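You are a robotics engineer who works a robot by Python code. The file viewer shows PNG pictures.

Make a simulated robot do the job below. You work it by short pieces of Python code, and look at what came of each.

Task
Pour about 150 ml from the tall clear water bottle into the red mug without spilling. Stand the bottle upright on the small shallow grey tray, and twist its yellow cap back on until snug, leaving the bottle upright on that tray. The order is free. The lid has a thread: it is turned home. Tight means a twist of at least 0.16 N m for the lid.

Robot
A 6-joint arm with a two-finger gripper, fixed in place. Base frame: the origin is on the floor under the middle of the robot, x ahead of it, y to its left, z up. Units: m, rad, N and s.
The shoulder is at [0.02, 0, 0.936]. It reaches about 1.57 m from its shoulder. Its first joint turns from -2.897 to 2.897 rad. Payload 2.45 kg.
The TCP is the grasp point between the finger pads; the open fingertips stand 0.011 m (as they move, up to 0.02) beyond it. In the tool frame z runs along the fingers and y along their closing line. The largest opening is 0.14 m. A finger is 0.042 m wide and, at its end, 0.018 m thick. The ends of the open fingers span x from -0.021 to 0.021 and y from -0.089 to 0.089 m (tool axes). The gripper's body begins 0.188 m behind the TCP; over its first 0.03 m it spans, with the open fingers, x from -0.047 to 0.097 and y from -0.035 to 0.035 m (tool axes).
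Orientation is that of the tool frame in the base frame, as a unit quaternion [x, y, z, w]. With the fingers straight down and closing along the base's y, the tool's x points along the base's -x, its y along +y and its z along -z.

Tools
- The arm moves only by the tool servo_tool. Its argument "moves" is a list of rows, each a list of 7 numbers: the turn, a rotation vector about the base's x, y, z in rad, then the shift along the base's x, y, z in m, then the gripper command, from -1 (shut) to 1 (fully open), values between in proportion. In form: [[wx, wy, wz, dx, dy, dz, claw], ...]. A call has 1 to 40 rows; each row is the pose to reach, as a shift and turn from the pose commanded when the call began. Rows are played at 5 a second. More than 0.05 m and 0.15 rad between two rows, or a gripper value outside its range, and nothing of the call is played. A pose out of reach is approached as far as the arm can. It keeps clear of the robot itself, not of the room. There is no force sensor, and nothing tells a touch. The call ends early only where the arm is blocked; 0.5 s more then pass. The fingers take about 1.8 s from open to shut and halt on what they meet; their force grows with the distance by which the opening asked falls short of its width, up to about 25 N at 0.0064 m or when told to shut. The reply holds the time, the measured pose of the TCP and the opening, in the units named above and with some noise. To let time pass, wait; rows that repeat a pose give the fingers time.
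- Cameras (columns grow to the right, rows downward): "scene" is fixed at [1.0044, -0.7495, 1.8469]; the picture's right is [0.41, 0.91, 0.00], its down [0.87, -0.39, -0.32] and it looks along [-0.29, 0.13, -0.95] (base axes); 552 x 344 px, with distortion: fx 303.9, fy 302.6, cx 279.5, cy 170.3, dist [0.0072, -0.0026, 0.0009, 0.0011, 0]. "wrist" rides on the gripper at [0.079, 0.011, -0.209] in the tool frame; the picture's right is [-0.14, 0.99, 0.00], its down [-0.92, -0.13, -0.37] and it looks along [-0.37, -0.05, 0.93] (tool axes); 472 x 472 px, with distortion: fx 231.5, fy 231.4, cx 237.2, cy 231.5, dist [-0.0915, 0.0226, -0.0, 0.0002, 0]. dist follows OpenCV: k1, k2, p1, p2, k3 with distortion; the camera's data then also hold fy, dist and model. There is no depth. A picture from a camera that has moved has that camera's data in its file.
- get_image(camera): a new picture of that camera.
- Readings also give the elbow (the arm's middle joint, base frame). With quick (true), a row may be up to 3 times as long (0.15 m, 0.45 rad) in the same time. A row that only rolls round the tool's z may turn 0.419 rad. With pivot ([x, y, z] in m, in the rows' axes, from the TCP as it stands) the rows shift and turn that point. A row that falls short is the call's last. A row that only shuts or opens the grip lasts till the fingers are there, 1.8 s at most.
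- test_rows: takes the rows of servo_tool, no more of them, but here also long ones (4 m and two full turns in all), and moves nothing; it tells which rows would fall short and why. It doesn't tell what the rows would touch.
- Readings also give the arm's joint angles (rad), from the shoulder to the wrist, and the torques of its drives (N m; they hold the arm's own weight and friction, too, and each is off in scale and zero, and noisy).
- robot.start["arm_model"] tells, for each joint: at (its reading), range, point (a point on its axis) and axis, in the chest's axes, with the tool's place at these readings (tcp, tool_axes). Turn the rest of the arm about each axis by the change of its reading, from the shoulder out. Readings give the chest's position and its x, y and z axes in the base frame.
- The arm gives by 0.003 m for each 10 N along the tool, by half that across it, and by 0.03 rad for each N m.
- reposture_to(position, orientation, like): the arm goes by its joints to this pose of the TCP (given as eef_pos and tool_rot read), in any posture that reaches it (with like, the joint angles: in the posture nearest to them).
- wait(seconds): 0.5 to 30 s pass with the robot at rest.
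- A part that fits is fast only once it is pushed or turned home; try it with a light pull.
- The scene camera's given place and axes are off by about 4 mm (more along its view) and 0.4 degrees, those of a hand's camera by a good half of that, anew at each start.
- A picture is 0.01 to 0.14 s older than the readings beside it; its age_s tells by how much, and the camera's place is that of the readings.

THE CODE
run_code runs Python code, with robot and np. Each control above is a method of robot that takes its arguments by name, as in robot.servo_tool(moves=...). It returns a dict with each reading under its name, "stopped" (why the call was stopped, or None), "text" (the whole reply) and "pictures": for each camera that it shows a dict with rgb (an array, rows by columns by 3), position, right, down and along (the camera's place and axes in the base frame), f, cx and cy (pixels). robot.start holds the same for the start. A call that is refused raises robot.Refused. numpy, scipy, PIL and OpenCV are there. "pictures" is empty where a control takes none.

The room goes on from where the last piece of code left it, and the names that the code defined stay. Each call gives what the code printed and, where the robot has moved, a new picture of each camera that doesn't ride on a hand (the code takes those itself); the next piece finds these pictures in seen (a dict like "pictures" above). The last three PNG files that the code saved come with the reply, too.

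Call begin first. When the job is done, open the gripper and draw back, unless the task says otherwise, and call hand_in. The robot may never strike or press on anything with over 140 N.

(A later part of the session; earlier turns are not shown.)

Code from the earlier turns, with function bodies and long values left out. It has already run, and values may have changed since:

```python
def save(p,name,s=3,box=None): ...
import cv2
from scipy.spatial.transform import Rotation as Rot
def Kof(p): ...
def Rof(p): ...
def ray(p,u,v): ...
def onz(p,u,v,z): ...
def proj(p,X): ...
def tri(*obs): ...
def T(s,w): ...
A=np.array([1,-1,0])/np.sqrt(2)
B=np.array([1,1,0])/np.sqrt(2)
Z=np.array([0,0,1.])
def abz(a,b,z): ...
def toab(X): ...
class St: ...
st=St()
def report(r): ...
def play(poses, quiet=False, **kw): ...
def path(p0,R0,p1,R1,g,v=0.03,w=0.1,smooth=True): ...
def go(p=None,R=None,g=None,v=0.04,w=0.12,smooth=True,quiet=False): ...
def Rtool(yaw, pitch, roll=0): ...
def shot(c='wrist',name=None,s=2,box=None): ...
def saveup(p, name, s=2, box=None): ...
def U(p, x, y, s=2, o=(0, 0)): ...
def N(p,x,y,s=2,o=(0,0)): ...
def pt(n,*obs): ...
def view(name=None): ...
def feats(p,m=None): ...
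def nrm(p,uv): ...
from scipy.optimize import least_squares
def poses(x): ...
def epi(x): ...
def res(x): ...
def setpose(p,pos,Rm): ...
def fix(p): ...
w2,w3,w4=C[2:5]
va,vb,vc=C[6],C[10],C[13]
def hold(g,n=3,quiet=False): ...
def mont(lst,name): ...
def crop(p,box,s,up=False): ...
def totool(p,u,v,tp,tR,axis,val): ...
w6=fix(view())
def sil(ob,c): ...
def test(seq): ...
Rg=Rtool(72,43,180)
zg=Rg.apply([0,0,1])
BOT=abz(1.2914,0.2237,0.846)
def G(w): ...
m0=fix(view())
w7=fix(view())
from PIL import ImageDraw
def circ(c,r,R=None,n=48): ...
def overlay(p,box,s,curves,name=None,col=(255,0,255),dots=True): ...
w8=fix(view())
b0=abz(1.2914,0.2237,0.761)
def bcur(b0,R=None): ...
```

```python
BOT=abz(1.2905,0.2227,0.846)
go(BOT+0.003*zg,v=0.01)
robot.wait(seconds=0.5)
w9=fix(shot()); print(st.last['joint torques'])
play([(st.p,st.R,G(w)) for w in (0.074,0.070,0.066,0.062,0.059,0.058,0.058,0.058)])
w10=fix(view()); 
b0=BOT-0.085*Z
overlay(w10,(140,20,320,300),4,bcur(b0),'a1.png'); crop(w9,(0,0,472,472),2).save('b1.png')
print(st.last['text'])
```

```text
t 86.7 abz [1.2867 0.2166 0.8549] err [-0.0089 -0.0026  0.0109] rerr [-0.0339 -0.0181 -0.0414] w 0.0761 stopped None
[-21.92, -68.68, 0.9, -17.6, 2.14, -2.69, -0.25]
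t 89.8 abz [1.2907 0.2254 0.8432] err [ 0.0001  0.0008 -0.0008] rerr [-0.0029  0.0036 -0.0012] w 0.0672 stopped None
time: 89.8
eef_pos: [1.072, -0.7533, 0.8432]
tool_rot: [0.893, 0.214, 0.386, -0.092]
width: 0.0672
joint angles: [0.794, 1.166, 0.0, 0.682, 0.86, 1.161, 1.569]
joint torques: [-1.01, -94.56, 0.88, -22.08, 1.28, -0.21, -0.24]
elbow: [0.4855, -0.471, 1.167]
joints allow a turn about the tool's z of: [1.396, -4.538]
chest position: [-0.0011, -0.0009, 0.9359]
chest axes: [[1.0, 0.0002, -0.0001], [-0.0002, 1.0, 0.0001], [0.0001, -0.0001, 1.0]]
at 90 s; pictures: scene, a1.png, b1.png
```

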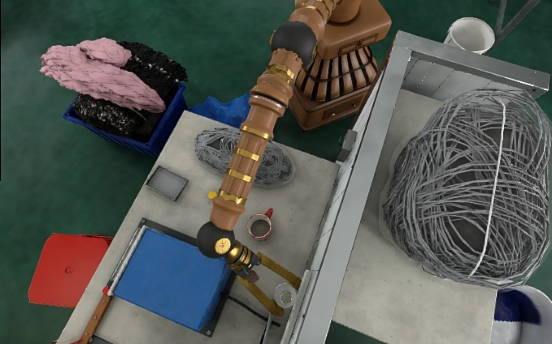

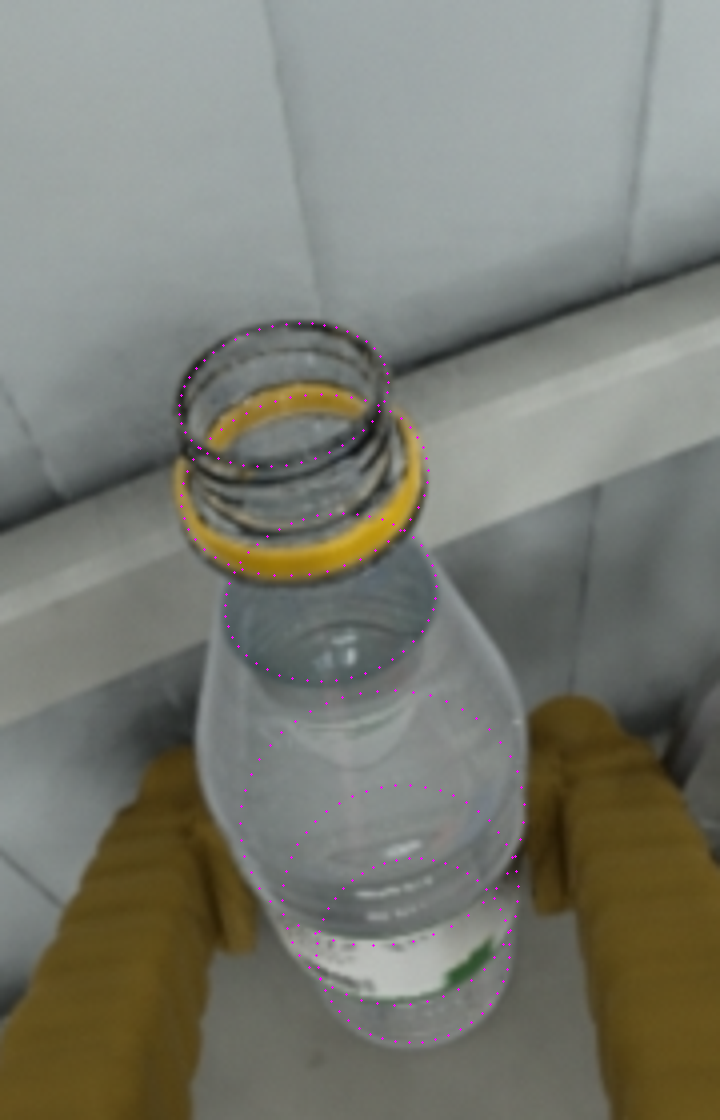

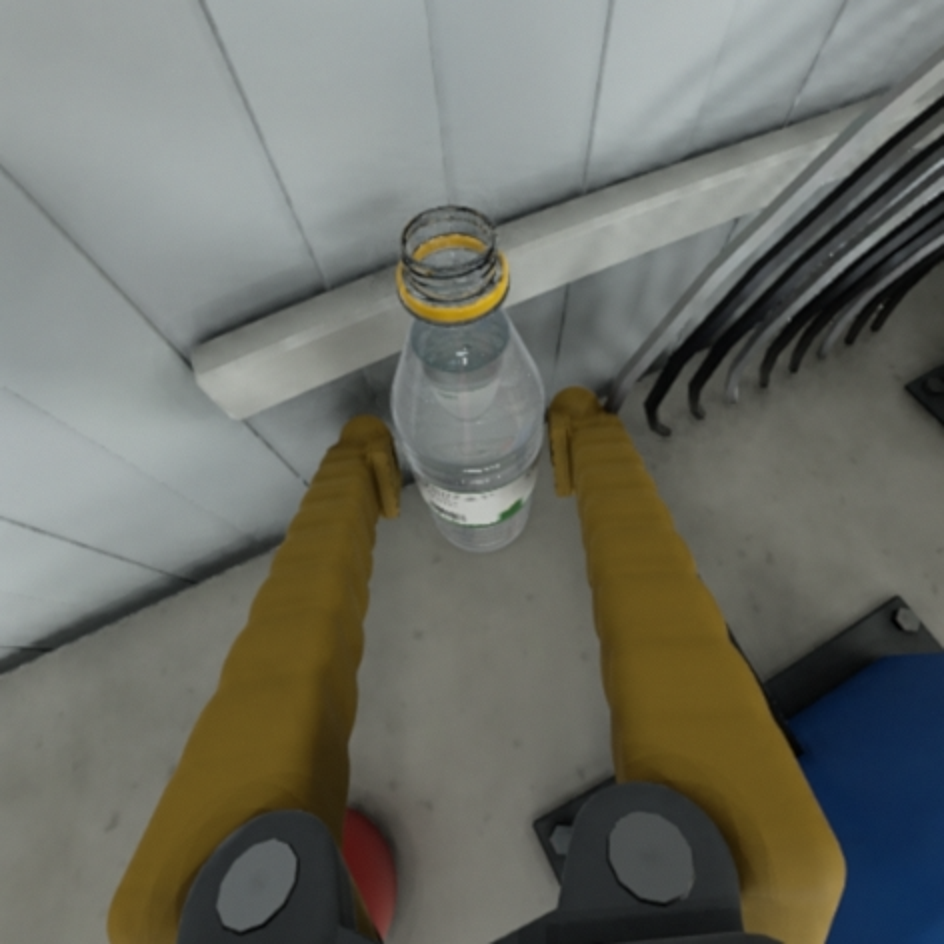

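```python
p0=st.p.copy(); R0=st.R
# bottle pose in the tool frame
Bt_base=R0.inv().apply(b0-p0); Bt_up=R0.inv().apply(Z)
for d in [(-0.003,-0.003,0.006),(-0.012,-0.012,0.016),(-0.03,-0.03,0.04)]:
    r=go(p0+abz(*d),v=0.006); print(r['joint torques'])
    if np.linalg.norm(np.array(r['eef_pos'])-st.p)>0.006: break
w11=fix(view())
def held(p):
    return p['tp']+p['tR'].apply(Bt_base), p['tR']*R0.inv()
overlay(w11,(140,20,320,300),4,bcur(*held(w11)),'a1.png')
```

```text
t 91.0 abz [1.2898 0.2213 0.8476] err [ 0.0008 -0.0014 -0.0024] rerr [-0.0029  0.0036 -0.0012] w 0.0672 stopped None
[-2.37, -102.44, 0.51, -25.22, 2.91, 0.01, -0.26]
t 92.3 abz [1.2795 0.2123 0.8594] err [-0.0001 -0.0005 -0.0006] rerr [-0.0022  0.0011 -0.001 ] w 0.0672 stopped None
[-2.59, -100.53, 1.02, -25.31, 2.94, 0.07, -0.11]
t 94.5 abz [1.2623 0.1945 0.8843] err [ 0.0006 -0.001   0.0003] rerr [-0.0029  0.0036 -0.0012] w 0.0672 stopped None
[-2.16, -98.94, 1.21, -24.96, 2.88, 0.28, -0.18]
at 95 s; pictures: scene, a1.png
```

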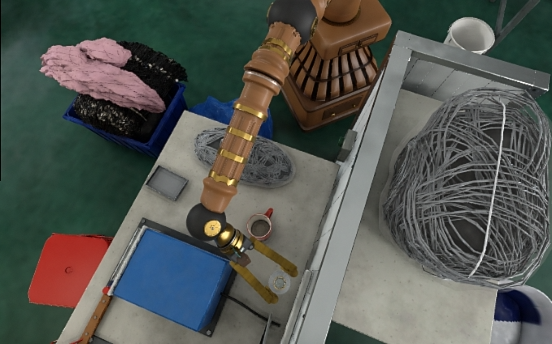

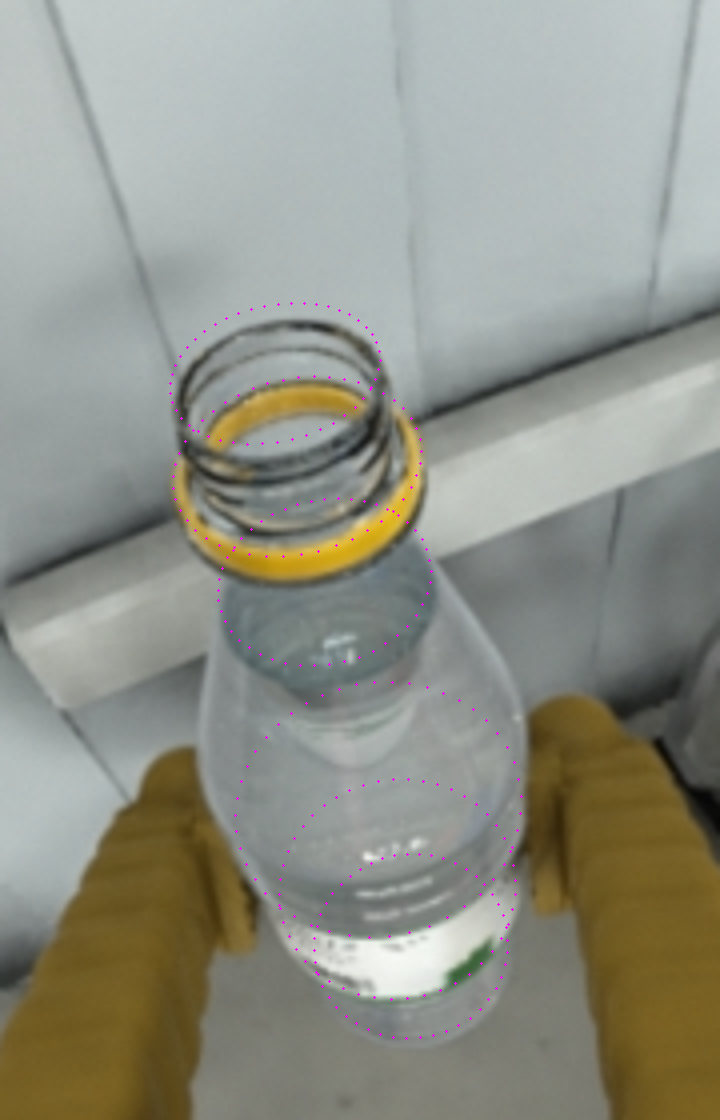

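```python
Bt_base=w10['tR'].inv().apply(b0-w10['tp']); Bt_up=w10['tR'].inv().apply(Z); print(Bt_base,Bt_up)
go(abz(1.23,0.15,0.99),v=0.015)
go(abz(1.122,-0.10,0.99),Rtool(90,43,180),v=0.025,w=0.05)
w12=fix(view()); crop(w12,(0,0,472,472),2).save('b1.png')
# mug rim fit
def fitcirc(obs,x0):
    def f(x):
        r=[]
        for ob in obs:
            X=onz(*ob,x[2]); r.append(np.linalg.norm(X[:2]-x[:2])-x[3])
        return np.array(r)
    s=least_squares(f,x0); return s.x,np.std(s.fun)
obs=[N(m0,x,y,6,(160,140)) for x,y in [(275,300),(455,127),(645,305),(462,498),(325,180),(590,178),(330,440),(595,440)]]
obs+=[U(w3,x,y) for x,y in [(417,782),(482,722),(545,785),(480,845)]]
obs+=[N(w2,x,y,6,(200,60)) for x,y in [(125,395),(240,283),(353,385),(240,498)]]
obs+=[N(va,x,y) for x,y in [(430,395),(487,342),(543,393),(487,445)]]
obs+=[N(vb,x,y) for x,y in [(762,445),(828,386),(868,425),(805,492)]]
x,e=fitcirc(obs,[0.84,-0.745,0.857,0.038]); MUG=x[:3].copy(); print(toab(MUG),x[3],e)
for p,ob in ((m0,[(262,300),(662,305),(462,510)]),(m0,[(283,300),(635,305),(455,135),(462,490)])):
    print([np.linalg.norm((onz(*N(p,x,y,6,(160,140)),MUG[2])-MUG)) for x,y in ob])
print('bottom',[toab(onz(*N(m0,x,y,6,(160,140)),0.767)-MUG) for x,y in [(333,240),(595,240),(462,375)]])
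# bottle silhouette close
for x,y in [(177,420),(391,390),(222,600),(440,565),(208,670),(480,625),(197,740),(522,700),(205,800),(528,790)]:
    print((x,y),np.round(np.array(sil(N(w10,x,y,4,(140,20)),b0))-[0.761,0],4))
```

```text
[-0.0642  0.0004  0.0556] [ 0.7291  0.0008 -0.6844]
t 97.7 abz [1.23   0.1488 0.99  ] err [-0.0008 -0.0008  0.    ] rerr [-0.0017  0.0031  0.0018] w 0.0672 stopped None
t 101.5 abz [ 1.121  -0.1005  0.9884] err [-0.0011  0.0004 -0.0016] rerr [ 0.0046 -0.0024 -0.0002] w 0.0672 stopped None
[1.1252 0.0692 0.8558] 0.037173547448929985 0.0009515713720374301
[np.float64(0.03877706990399512), np.float64(0.040993185170717684), np.float64(0.040676529900933345)]
[np.float64(0.03460732395943304), np.float64(0.035631121802515965), np.float64(0.03557683711745469), np.float64(0.036237110271041234)]
bottom [array([-0.0325,  0.0057, -0.0888]), array([ 0.0348, -0.0035, -0.0888]), array([-0.0043, -0.0345, -0.0888])]
(177, 420) [0.2119 0.0131]
(391, 390) [ 0.2091 -0.0129]
(222, 600) [0.1808 0.0159]
(440, 565) [ 0.1781 -0.0172]
(208, 670) [0.1688 0.022 ]
(480, 625) [ 0.1648 -0.023 ]
(197, 740) [0.1557 0.0286]
(522, 700) [ 0.1464 -0.0303]
(205, 800) [0.1402 0.0326]
(528, 790) [ 0.1145 -0.0325]
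at 102 s; pictures: scene, b1.png
```

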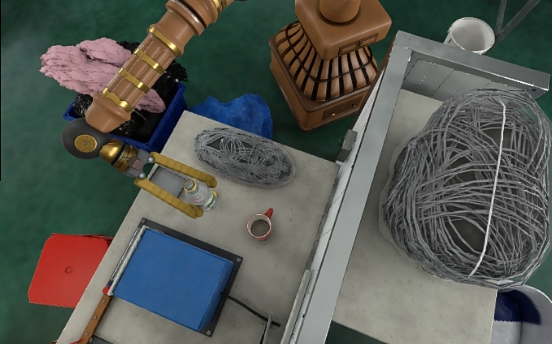

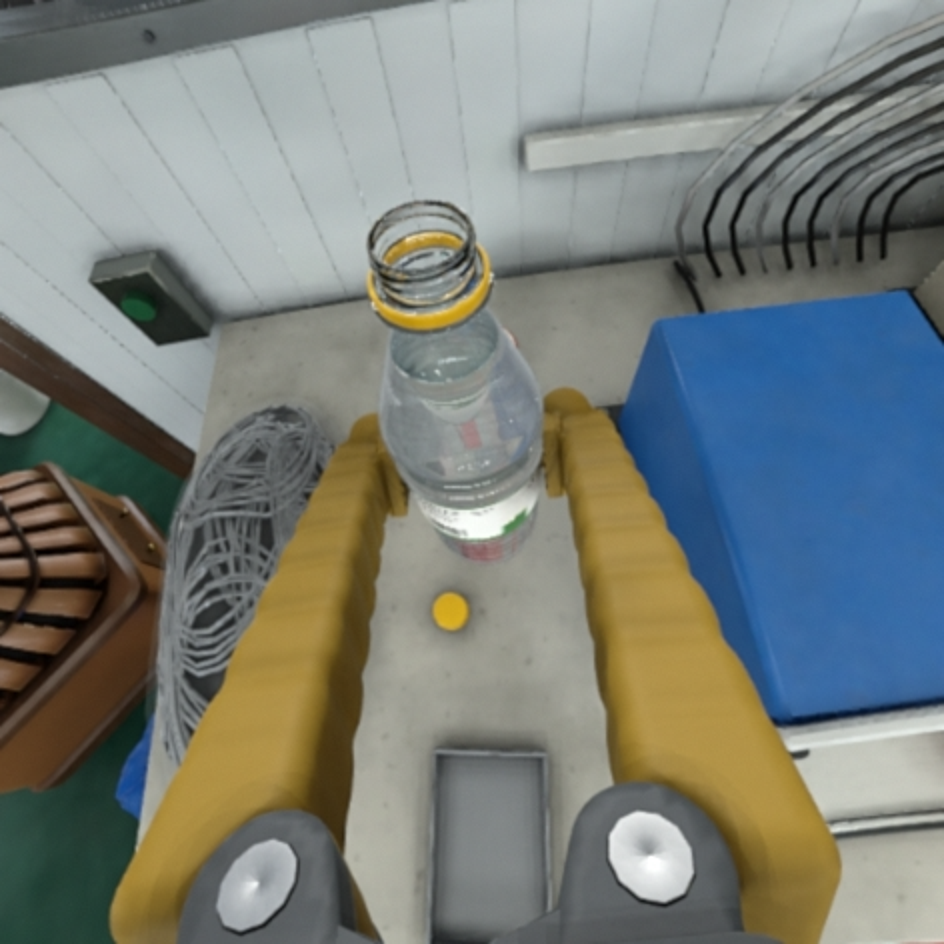

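```python
PH=np.array([0,0.006,0.12,0.13,0.147,0.169,0.175,0.186,0.211]); PR=np.array([0.028,0.0325,0.0325,0.0315,0.028,0.0195,0.0165,0.0135,0.013])
hs=np.arange(0.002,0.211,0.0005)+0.00025; ri=np.interp(hs,PH,PR)-0.0008
def Vup(h): return (np.pi*ri[hs<h]**2).sum()*0.0005*1e6
def Vkeep(th,rl=0.0115,head=0):
    t=np.radians(th) # x toward the low side; water where h*cos - x*sin < level
    lev=0.211*np.cos(t)-rl*np.sin(t)+head
    x0=np.clip((hs*np.cos(t)-lev)/np.sin(t)/ri,-1,1)
    a=ri**2*(np.arccos(x0)-x0*np.sqrt(1-x0**2)); return a.sum()*0.0005*1e6,(a*hs).sum()/a.sum()
V0=Vup(0.174); print('V0',V0,'full',Vup(1))
for th in [55,58,60,62,65,70,74,76,78,80,81,82,83,84,85,86,88,90]: print(th,round(V0-Vkeep(th)[0],1),round(V0-Vkeep(th,head=0.002)[0],1),round(Vkeep(th)[1],3))
for h in (0.11,0.115,0.12,0.125,0.13): print(h,V0-Vup(h))
Rup=Rtool(90,43,180)
print(Rup.apply(Bt_up))
def pourpose(th,lip):
    Rt=Rot.from_rotvec(-A*np.radians(th)); R=Rt*Rup
    u=Rt.apply(Z); f=Rt.apply(B)
    base=lip-0.211*u-0.013*f
    return base-R.apply(Bt_base),R,base,u,f
print(toab(pourpose(80,abz(0,0,0))[3]))
def clear(th,lip):
    p,R,base,u,f=pourpose(th,lip); Rt=Rot.from_rotvec(-A*np.radians(th))
    pts=np.concatenate([circ(base+h*u,r,Rt,24) for h,r in zip(list(np.arange(0,0.212,0.003))+[0.194,0.2],list(np.interp(np.arange(0,0.212,0.003),PH,PR))+[0.017,0.017])])
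    d=pts-MUG; rr=np.hypot(d[:,0],d[:,1])
    dm=np.hypot(np.maximum(0,np.abs(rr-0.038)-0.003),np.maximum(d[:,2],0))
    return round(dm.min(),4),round(pts[:,2].min()-0.761,4),toab(p)
def lipat(th):
    z=np.interp(th,[0,30,45,55,60,65,70,75,80,90],[1.04,0.99,0.945,0.917,0.903,0.892,0.885,0.881,0.878,0.875])
    b=np.interp(th,[0,30,45,55,65,90],[-0.08,-0.045,-0.022,-0.015,-0.014,-0.014])
    return abz(1.1255,0.069+b,z)
for th in [0,10,20,30,40,45,50,55,60,65,70,75,80,85,90]: print(th,clear(th,lipat(th)))
test([pourpose(th,lipat(th))[:2] for th in range(0,91,10)])
```

```text
V0 488.3725838142086 full 508.34140815941083
55 -11.6 -13.5 0.083
58 -9.7 -12.3 0.083
60 -7.7 -11.0 0.082
62 -4.6 -8.7 0.082
65 2.3 -3.3 0.081
70 22.2 13.7 0.078
74 49.8 38.0 0.075
76 70.4 56.3 0.074
78 98.4 81.3 0.072
80 135.7 115.9 0.072
81 156.6 136.0 0.072
82 178.3 157.2 0.072
83 200.6 179.1 0.072
84 223.3 201.6 0.072
85 246.2 224.5 0.073
86 269.2 247.5 0.073
88 314.7 293.5 0.075
90 358.6 338.3 0.078
0.11 148.57894931003517
0.115 132.79417410170595
0.12 117.00939889337673
0.125 101.47228917839783
0.13 86.42526791737896
[-0.0017 -0.0029  1.    ]
[-0.      0.9848  0.1736]
0 (np.float64(0.0198), np.float64(0.068), array([ 1.1251, -0.0209,  0.9139]))
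10 (np.float64(0.0368), np.float64(0.0519), array([ 1.1251, -0.0309,  0.9008]))
20 (np.float64(0.047), np.float64(0.0423), array([ 1.1251, -0.0401,  0.8915]))
30 (np.float64(0.0513), np.float64(0.0388), array([ 1.1251, -0.0476,  0.8857]))
40 (np.float64(0.0392), np.float64(0.0277), array([ 1.1251, -0.0493,  0.8697]))
45 (np.float64(0.0317), np.float64(0.0242), array([ 1.1251, -0.0492,  0.8628]))
50 (np.float64(0.0274), np.float64(0.0229), array([ 1.1251, -0.0525,  0.8575]))
55 (np.float64(0.0218), np.float64(0.0225), array([ 1.1251, -0.055 ,  0.8527]))
60 (np.float64(0.0183), np.float64(0.0226), array([ 1.1251, -0.0597,  0.8485]))
65 (np.float64(0.0149), np.float64(0.0267), array([ 1.1251, -0.0635,  0.8476]))
70 (np.float64(0.0137), np.float64(0.0356), array([ 1.1251, -0.0669,  0.8511]))
75 (np.float64(0.0141), np.float64(0.0481), array([ 1.1251, -0.0694,  0.8579]))
80 (np.float64(0.0147), np.float64(0.0622), array([ 1.1251, -0.0709,  0.8658]))
85 (np.float64(0.0158), np.float64(0.0782), array([ 1.1251, -0.0715,  0.8753]))
90 (np.float64(0.0156), np.float64(0.0945), array([ 1.1251, -0.0711,  0.8849]))
every row is in reach
at 102 s; pictures: scene
```

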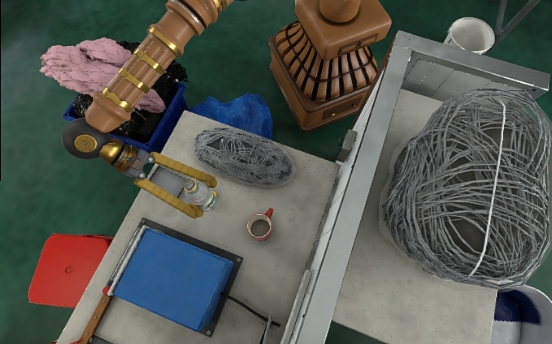

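```python
p,R=pourpose(20,lipat(20))[:2]; go(p,R,v=0.02,w=0.05)
cur=20
def tilt(th,rate=1.0,quiet=False,holdn=0):
    global cur
    n=max(1,int(np.ceil(abs(th-cur)/rate)))
    ps=[(*pourpose(t,lipat(t))[:2],st.g) for t in np.linspace(cur,th,n+1)[1:]]
    ps+= [ps[-1]]*holdn
    r=play(ps,quiet); cur=th; return r
tilt(55,1.5)
w13=fix(view()); crop(w13,(0,0,472,472),2).save('b1.png'); crop(fix(shot('scene')),(190,170,310,270),8).save('a1.png')
print(st.last['text'])
```

```text
t 104.6 abz [ 1.1254 -0.0402  0.8912] err [ 0.0002 -0.0003 -0.0003] rerr [ 0.0056 -0.0011  0.0035] w 0.0672 stopped None
t 109.8 abz [ 1.1252 -0.0531  0.8528] err [0.0014 0.0012 0.0001] rerr [-0.0032  0.0063  0.    ] w 0.0672 stopped None
time: 109.8
eef_pos: [0.7581, -0.8332, 0.8528]
tool_rot: [0.922, 0.382, -0.068, 0.027]
width: 0.0672
joint angles: [0.805, 0.911, 0.0, 1.033, -0.155, 1.199, 1.609]
joint torques: [-1.47, -93.02, 0.52, -24.18, 0.29, 0.09, -0.19]
elbow: [0.4228, -0.4198, 1.3283]
joints allow a turn about the tool's z of: [1.396, -4.538]
chest position: [-0.0011, -0.001, 0.9359]
chest axes: [[1.0, 0.0002, -0.0002], [-0.0002, 1.0, 0.0002], [0.0002, -0.0002, 1.0]]
at 110 s; pictures: scene, b1.png, a1.png
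```

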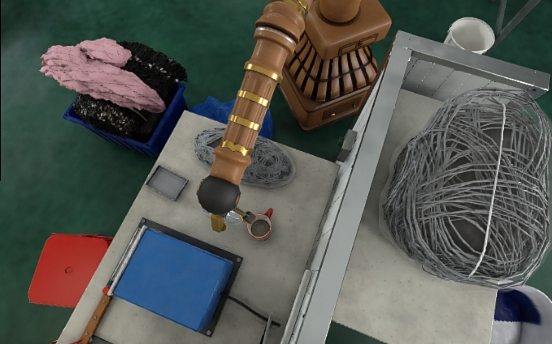

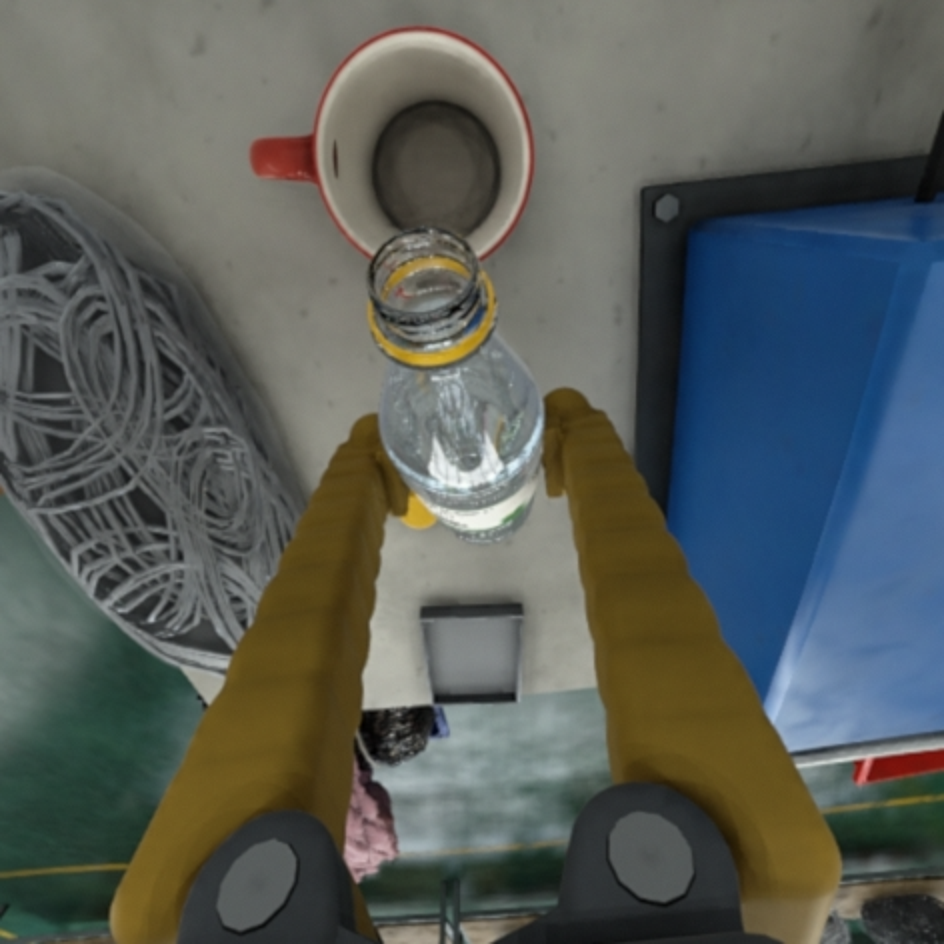

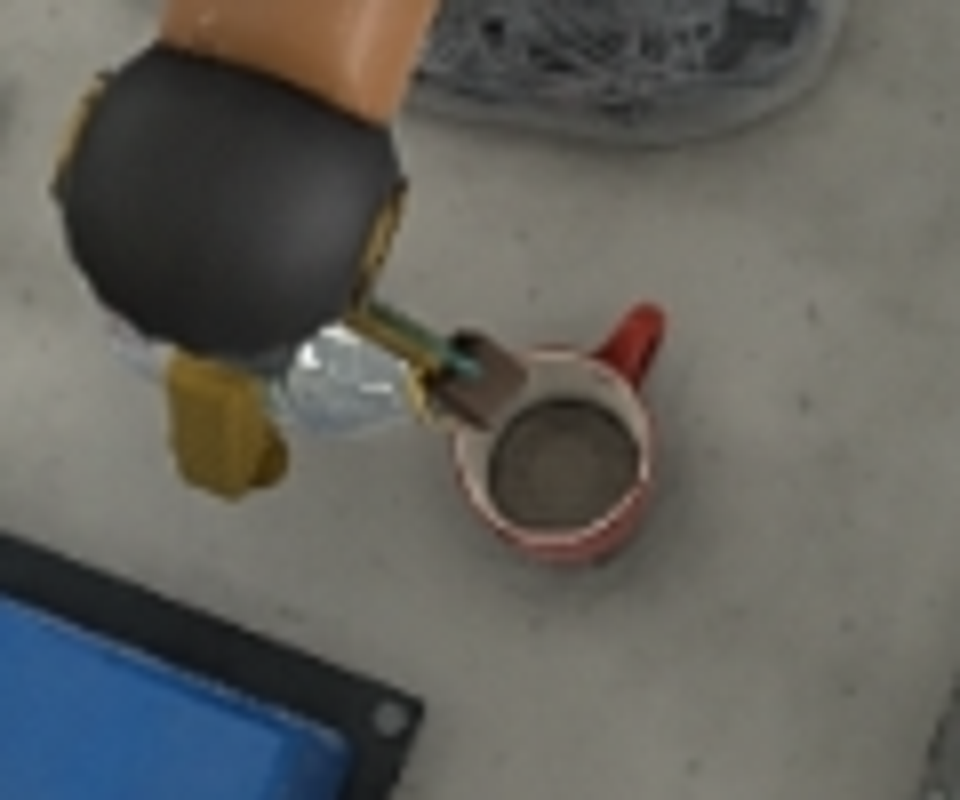

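```python
def yellow(p,box=None):
    hsv=cv2.cvtColor(p['rgb'],cv2.COLOR_RGB2HSV).astype(int)
    m=(hsv[...,0]>15)&(hsv[...,0]<30)&(hsv[...,1]>150)&(hsv[...,2]>110)
    if box:
        mm=np.zeros_like(m); mm[box[1]:box[3],box[0]:box[2]]=1; m&=mm
    return m
def ringc(p):
    m=yellow(p,(170,80,260,195)); y,x=np.nonzero(m); return x.mean().round(2),y.mean().round(2),y.min(),y.max(),len(x)
robot.wait(seconds=3); w14=fix(shot())
for p in (w10,w11,w12,w13,w14): print(ringc(p))
def heldang(p,phi,dl=0):
    # bottle turned by phi deg about tool y through the grip point
    Q=Rot.from_rotvec([0,np.radians(phi),0]); piv=Bt_base+0.085*Bt_up
    base=p['tp']+p['tR'].apply(piv+Q.apply(Bt_base-piv+dl*Bt_up))
    return base,p['tR']*Q*w10['tR'].inv()
mont([overlay(w14,(165,95,290,285),4,bcur(*heldang(w14,ph))) for ph in (3,4.5)],'a1.png')
```

```text
(np.float64(217.34), np.float64(146.8), np.int64(117), np.int64(163), 498)
(np.float64(216.75), np.float64(145.66), np.int64(117), np.int64(163), 496)
(np.float64(216.02), np.float64(146.55), np.int64(118), np.int64(164), 485)
(np.float64(218.98), np.float64(165.35), np.int64(130), np.int64(181), 412)
(np.float64(218.26), np.float64(165.77), np.int64(130), np.int64(182), 415)
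at 113 s; pictures: scene, a1.png
```

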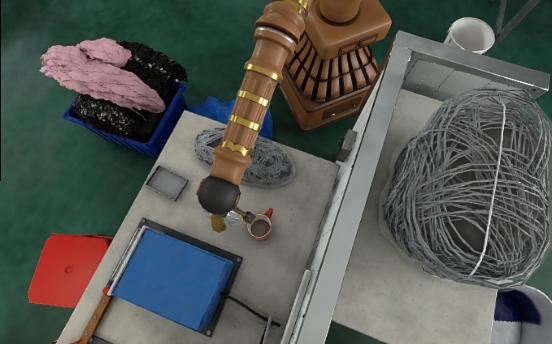

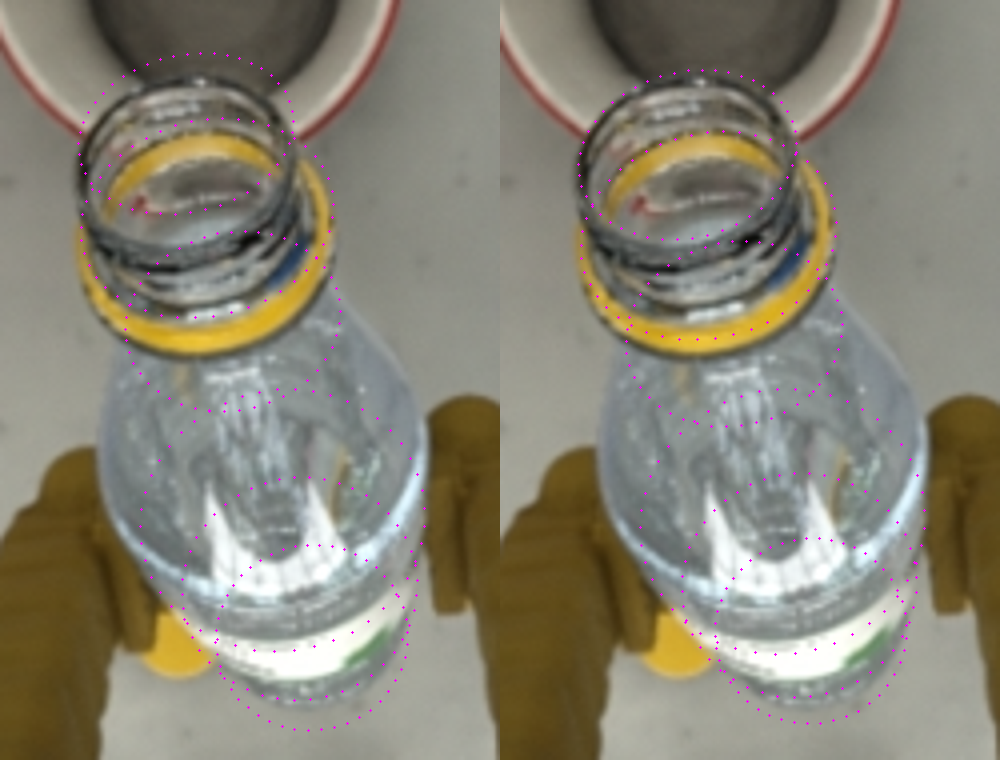

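```python
def heldang(p,phi,hp=0.105,dl=0):
    Q=Rot.from_rotvec([0,np.radians(phi),0]); piv=Bt_base+hp*Bt_up
    base=p['tp']+p['tR'].apply(piv+Q.apply(Bt_base-piv+dl*Bt_up))
    return base,p['tR']*Q*w10['tR'].inv()
def ext(p,phi,hp,dl=0):
    b,R=heldang(p,phi,hp,dl); u=R.apply(Z)
    cs=[proj(p,circ(b+h*u,r,R,200))[:,1] for h,r in [(0.211,0.0127),(0.195,0.0168),(0.102,0.0325),(0.053,0.0325),(0.003,0.031)]]
    return np.array([cs[0].min()]+[c.max() for c in cs[1:]])
e0=ext(w10,0,0.1); dobs=np.array([114.25,184.25,255,265,271.75])-np.array([100.5,165.75,254.5,269.5,281.75])
s=least_squares(lambda x:ext(w14,x[0],x[1],x[2])-e0-dobs,[5,0.1,0]); print(s.x,s.fun)
phi,hp,dl=s.x
tilt(20,1.5)
Rset=Rot.from_rotvec(-A*np.radians(phi))*Rup
go(abz(1.14,-0.065,0.90),Rset,v=0.015,w=0.04)
w15=fix(view()); print(ringc(w15))
b,R=heldang(w15,phi,hp,dl); print(toab(b),toab(R.apply(Z)))
overlay(w15,(155,85,300,295),5,bcur(b,R),'a1.png')
overlay(fix(shot('scene')),(190,170,290,270),8,bcur(b,R),'b1.png')
```

```text
[6.7434 0.107  0.0006] [-0.111   0.2419 -0.1243 -0.771   0.7748]
t 118.5 abz [ 1.1252 -0.0405  0.8907] err [-0.0002 -0.0004 -0.0008] rerr [0.0004 0.0014 0.0023] w 0.0672 stopped None
t 121.0 abz [ 1.1401 -0.064   0.8987] err [ 0.0008  0.0007 -0.0013] rerr [0.0037 0.0031 0.0015] w 0.0672 stopped None
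(np.float64(217.96), np.float64(160.69), np.int64(130), np.int64(182), 507)
[ 1.1408 -0.0638  0.8163] [ 0.0064 -0.0049  1.    ]
at 122 s; pictures: scene, a1.png, b1.png
```

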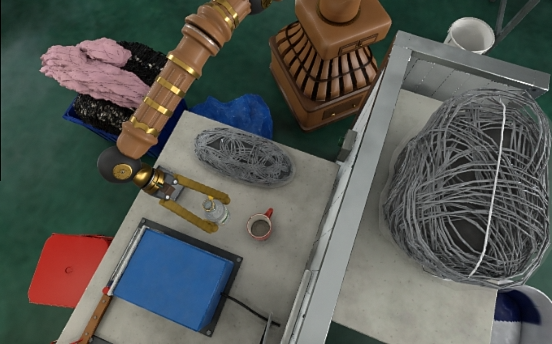

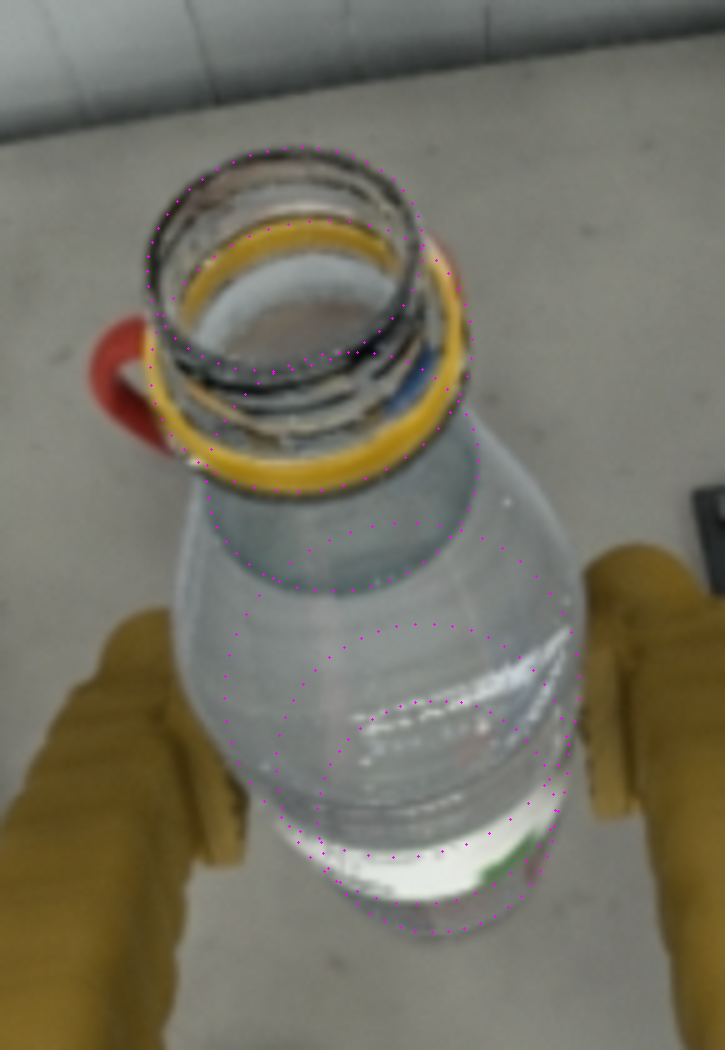

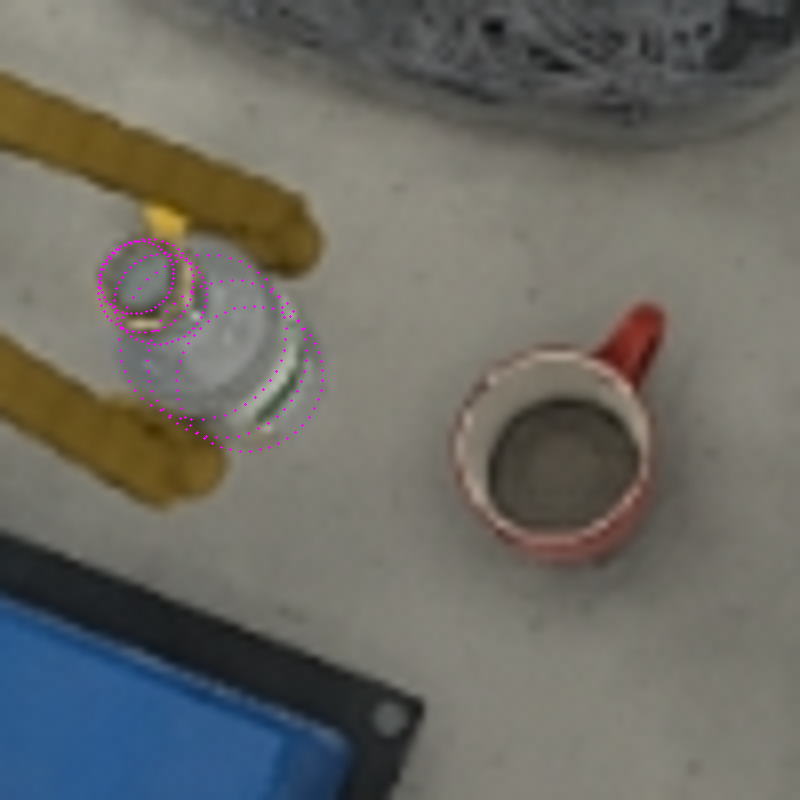

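```python
go(abz(1.14,-0.065,0.851),v=0.01); print(st.last['joint torques'])
for z in (0.848,0.846,0.845,0.844,0.843):
    r=go(abz(1.14,-0.065,z),quiet=True); print(z,r['eef_pos'][2],r['joint torques'])
    if r['joint torques'][4]<1.75: break
```

```text
t 123.4 abz [ 1.1397 -0.0634  0.8506] err [ 0.001   0.0014 -0.0004] rerr [0.0068 0.0016 0.0067] w 0.0672 stopped None
[-1.77, -98.54, 0.48, -23.4, 2.56, 0.75, -0.12]
0.848 0.8482 [-3.14, -97.67, 0.95, -23.25, 2.62, 0.76, -0.14]
0.846 0.8439 [-1.56, -99.16, 0.73, -23.95, 2.58, 0.86, -0.24]
0.845 0.8436 [-2.61, -97.68, 0.92, -24.26, 2.6, 0.78, -0.21]
0.844 0.8438 [-0.41, -90.78, 0.85, -22.06, 1.39, 0.71, 0.05]
at 126 s; pictures: scene
```

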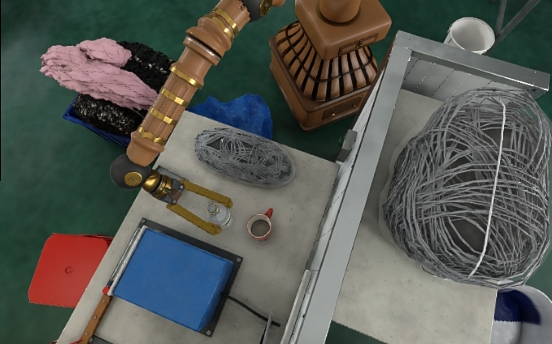

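```python
play([(st.p,st.R,G(w)) for w in (0.063,0.066,0.069,0.072,0.076,0.080,0.085,0.088,0.088,0.088)])
w16=fix(view()); 
zt=st.R.apply(Z)
go(st.p-0.07*zt,v=0.015,quiet=True)
Rh=Rtool(90,6,180)
test([(abz(1.14,-0.14,0.87),Rh),(abz(1.14,-0.055,0.836),Rh)])
go(abz(1.14,-0.14,0.875),Rh,v=0.02,w=0.08)
w17=fix(view()); print(st.last['text'])
b1=abz(1.1405,-0.064,0.761)
overlay(w16,(155,85,300,295),5,bcur(b1),'a1.png')
overlay(w17,(150,60,320,320),4,bcur(b1),'b1.png')
```

```text
t 129.1 abz [ 1.1402 -0.0647  0.8442] err [0.0004 0.0001 0.0002] rerr [-0.0011  0.0011  0.0037] w 0.0885 stopped None
every row is in reach
t 134.6 abz [ 1.1409 -0.1411  0.8746] err [-0.0001 -0.0014 -0.0004] rerr [-0.003   0.0013  0.0025] w 0.0885 stopped None
time: 134.6
eef_pos: [0.707, -0.9065, 0.8746]
tool_rot: [0.687, 0.286, 0.617, -0.256]
width: 0.0885
joint angles: [1.183, 1.326, 0.0, 0.606, 1.318, 1.901, 1.143]
joint torques: [-2.76, -99.17, 0.55, -21.21, 2.15, 0.66, -0.13]
elbow: [0.2827, -0.638, 1.058]
joints allow a turn about the tool's z of: [1.745, -4.014]
chest position: [-0.0011, -0.001, 0.9359]
chest axes: [[1.0, 0.0002, -0.0001], [-0.0002, 1.0, 0.0002], [0.0001, -0.0002, 1.0]]
at 135 s; pictures: scene, a1.png, b1.png
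```

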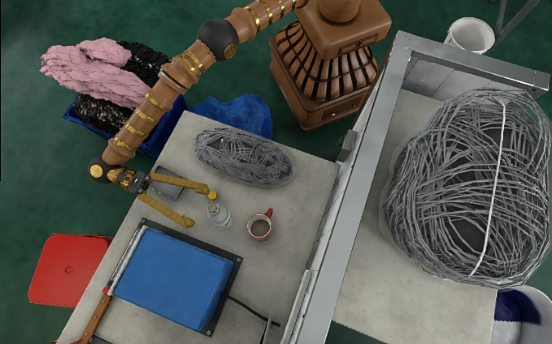

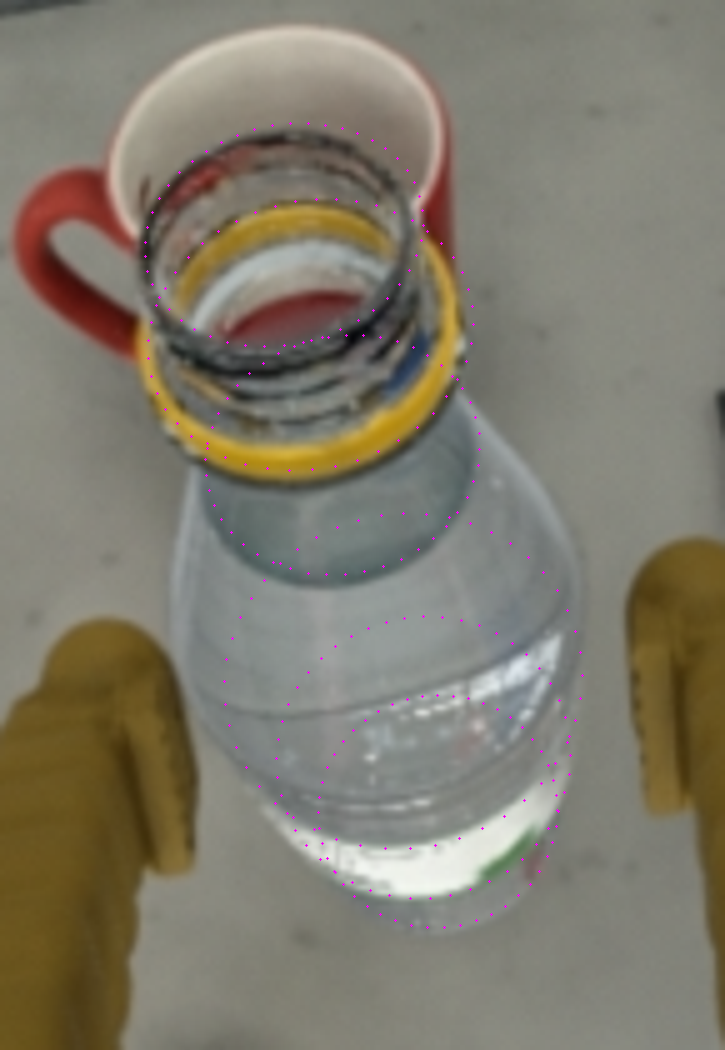

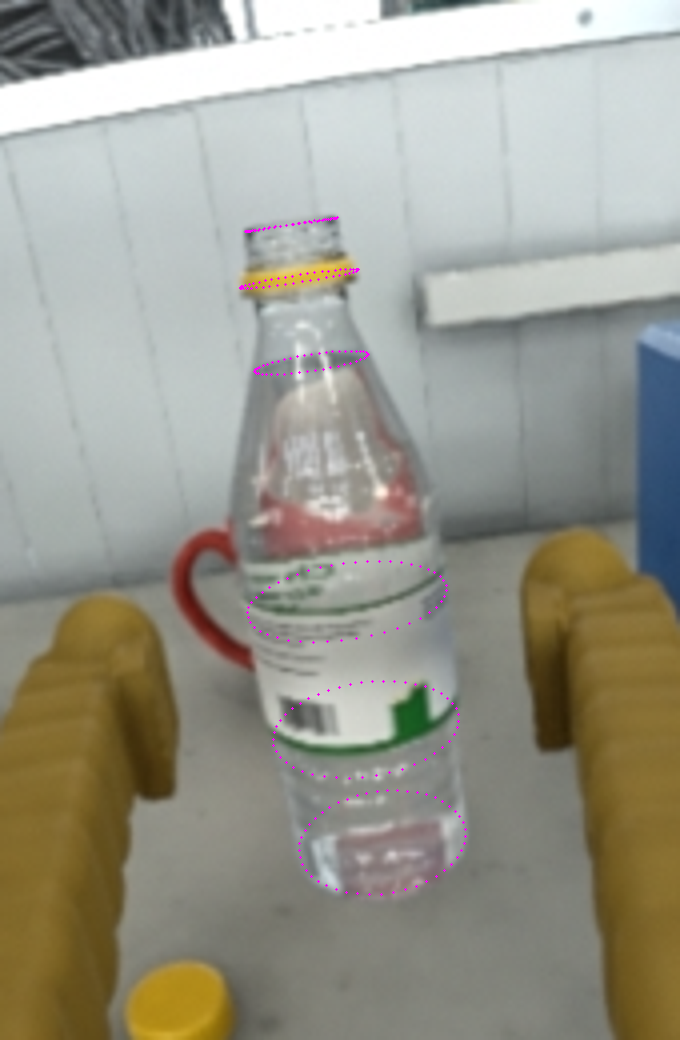

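```python
r=go(abz(1.1405,-0.125,0.85),v=0.01); print(r['joint torques'])
r=go(abz(1.1405,-0.11,0.837),v=0.006); print(r['joint torques'])
w18=fix(view())
def prof(b,p,R=None):
    u=Z if R is None else R.apply(Z)
    n=np.cross(u,b-p['position']); n/=np.linalg.norm(n)
    h=np.arange(0,0.212,0.005); r=np.interp(h,PH,PR)
    return [b+h[:,None]*u+s*r[:,None]*n for s in (1,-1)]
overlay(w18,(165,55,305,195),7,prof(b1,w18)+[circ(b1+0.174*Z,0.0165)],'a1.png')
overlay(w18,(175,165,315,305),7,prof(b1,w18)+[circ(b1+0.11*Z,0.0325),circ(b1+0.061*Z,0.0325)],'b1.png')
```

```text
t 136.6 abz [ 1.1403 -0.1242  0.8504] err [0.0004 0.0007 0.0004] rerr [-0.0005 -0.0007  0.0038] w 0.0885 stopped None
[-1.82, -97.81, 0.74, -20.83, 2.03, 0.59, -0.17]
t 138.1 abz [ 1.1404 -0.1093  0.8375] err [0.0004 0.0005 0.0005] rerr [-0.0005 -0.0007  0.0038] w 0.0885 stopped None
[-1.7, -99.49, 0.31, -21.21, 1.98, 0.67, -0.2]
at 139 s; pictures: scene, a1.png, b1.png
```

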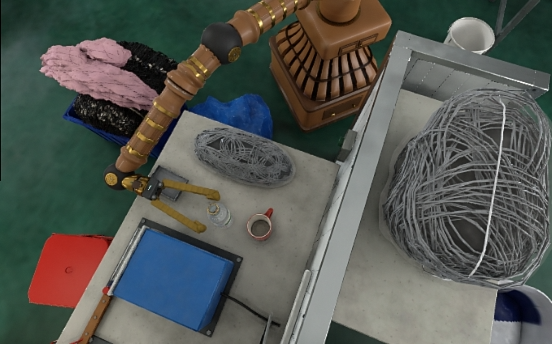

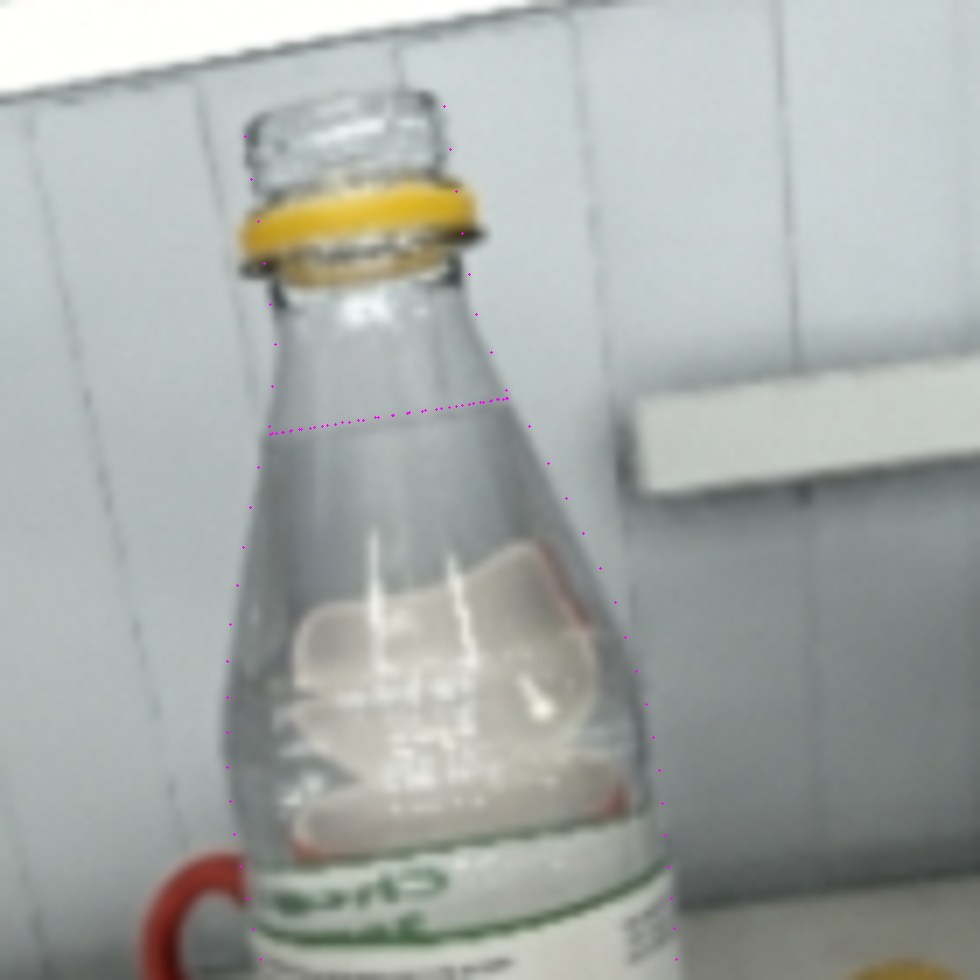

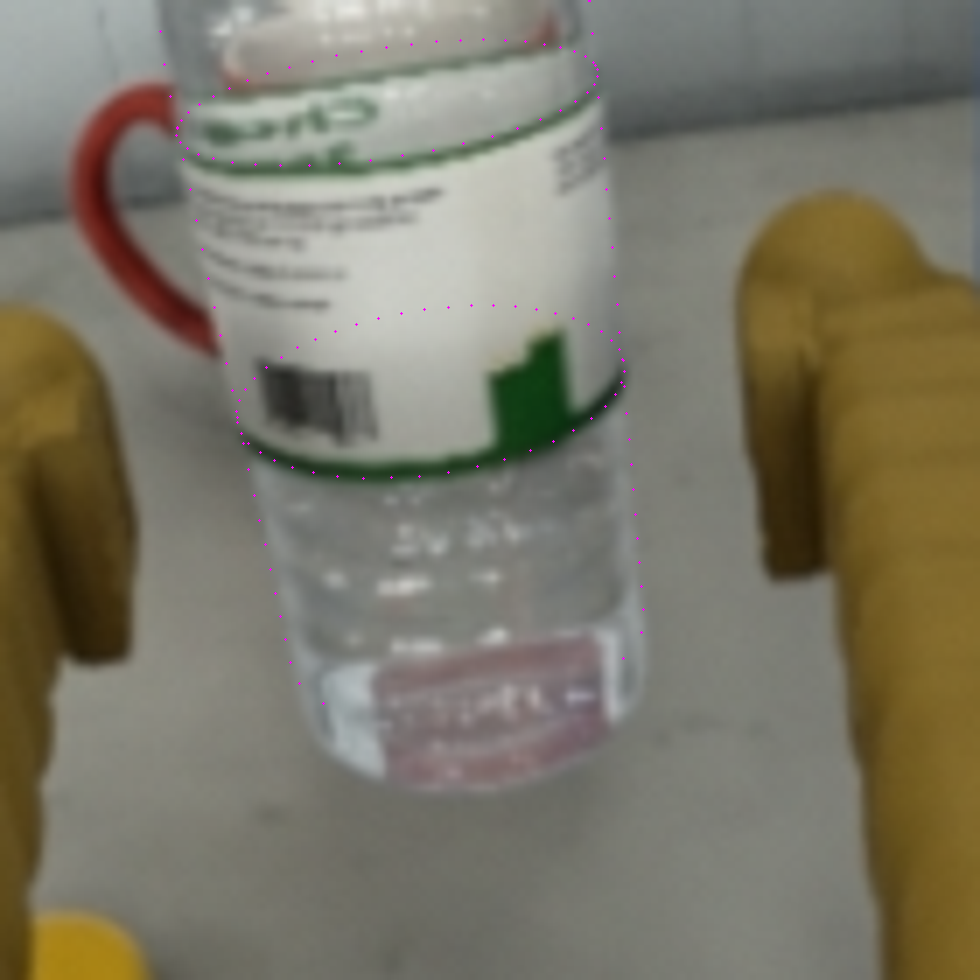

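```python
r=go(abz(1.1403,-0.054,0.837),v=0.008); print(r['joint torques'])
play([(st.p,st.R,G(w)) for w in (0.08,0.074,0.070,0.066,0.062,0.058,0.055,0.055,0.055)]); print(st.last['joint torques'])
w19=fix(view())
r=go(st.p+[0,0,0.05],v=0.01); print(r['joint torques'])
w20=fix(view())
Bt_base=w19['tR'].inv().apply(b1-w19['tp']); Bt_up=w19['tR'].inv().apply(Z); print(Bt_base,Bt_up); wref=w19
def heldang(p,phi=0,hp=0.078,dl=0):
    Q=Rot.from_rotvec([0,np.radians(phi),0]); piv=Bt_base+hp*Bt_up
    base=p['tp']+p['tR'].apply(piv+Q.apply(Bt_base-piv+dl*Bt_up))
    return base,p['tR']*Q*wref['tR'].inv()
def bcur(b0,R=None):
    u=Z if R is None else R.apply(Z)
    return [circ(b0+h*u,r,R) for h,r in [(0.211,0.0123),(0.197,0.0162),(0.1735,0.0162),(0.109,0.0323),(0.061,0.0323),(0.002,0.029)]]
mont([overlay(p,(160,20,310,330),3.2,bcur(*heldang(p))) for p in (w19,w20)],'a1.png')
```

```text
t 141.1 abz [ 1.1406 -0.052   0.8361] err [ 0.0017  0.0012 -0.0009] rerr [-0.0005 -0.0007  0.0038] w 0.0885 stopped None
[-1.69, -97.67, 0.96, -20.55, 1.97, 0.7, -0.13]
t 145.1 abz [ 1.14   -0.0533  0.8363] err [ 0.0003  0.0007 -0.0007] rerr [ 0.0013 -0.0016  0.0019] w 0.0651 stopped None
[-2.1, -100.72, 0.9, -21.93, 2.84, 1.06, -0.27]
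t 147.7 abz [ 1.1406 -0.0545  0.8861] err [-0.0001 -0.0006 -0.0009] rerr [ 0.0011 -0.0017 -0.0007] w 0.0651 stopped None
[-2.37, -101.75, 1.07, -22.64, 3.47, 1.34, -0.13]
[-0.0767  0.0002 -0.0041] [ 0.9946  0.0002 -0.1039]
at 148 s; pictures: scene, a1.png
```

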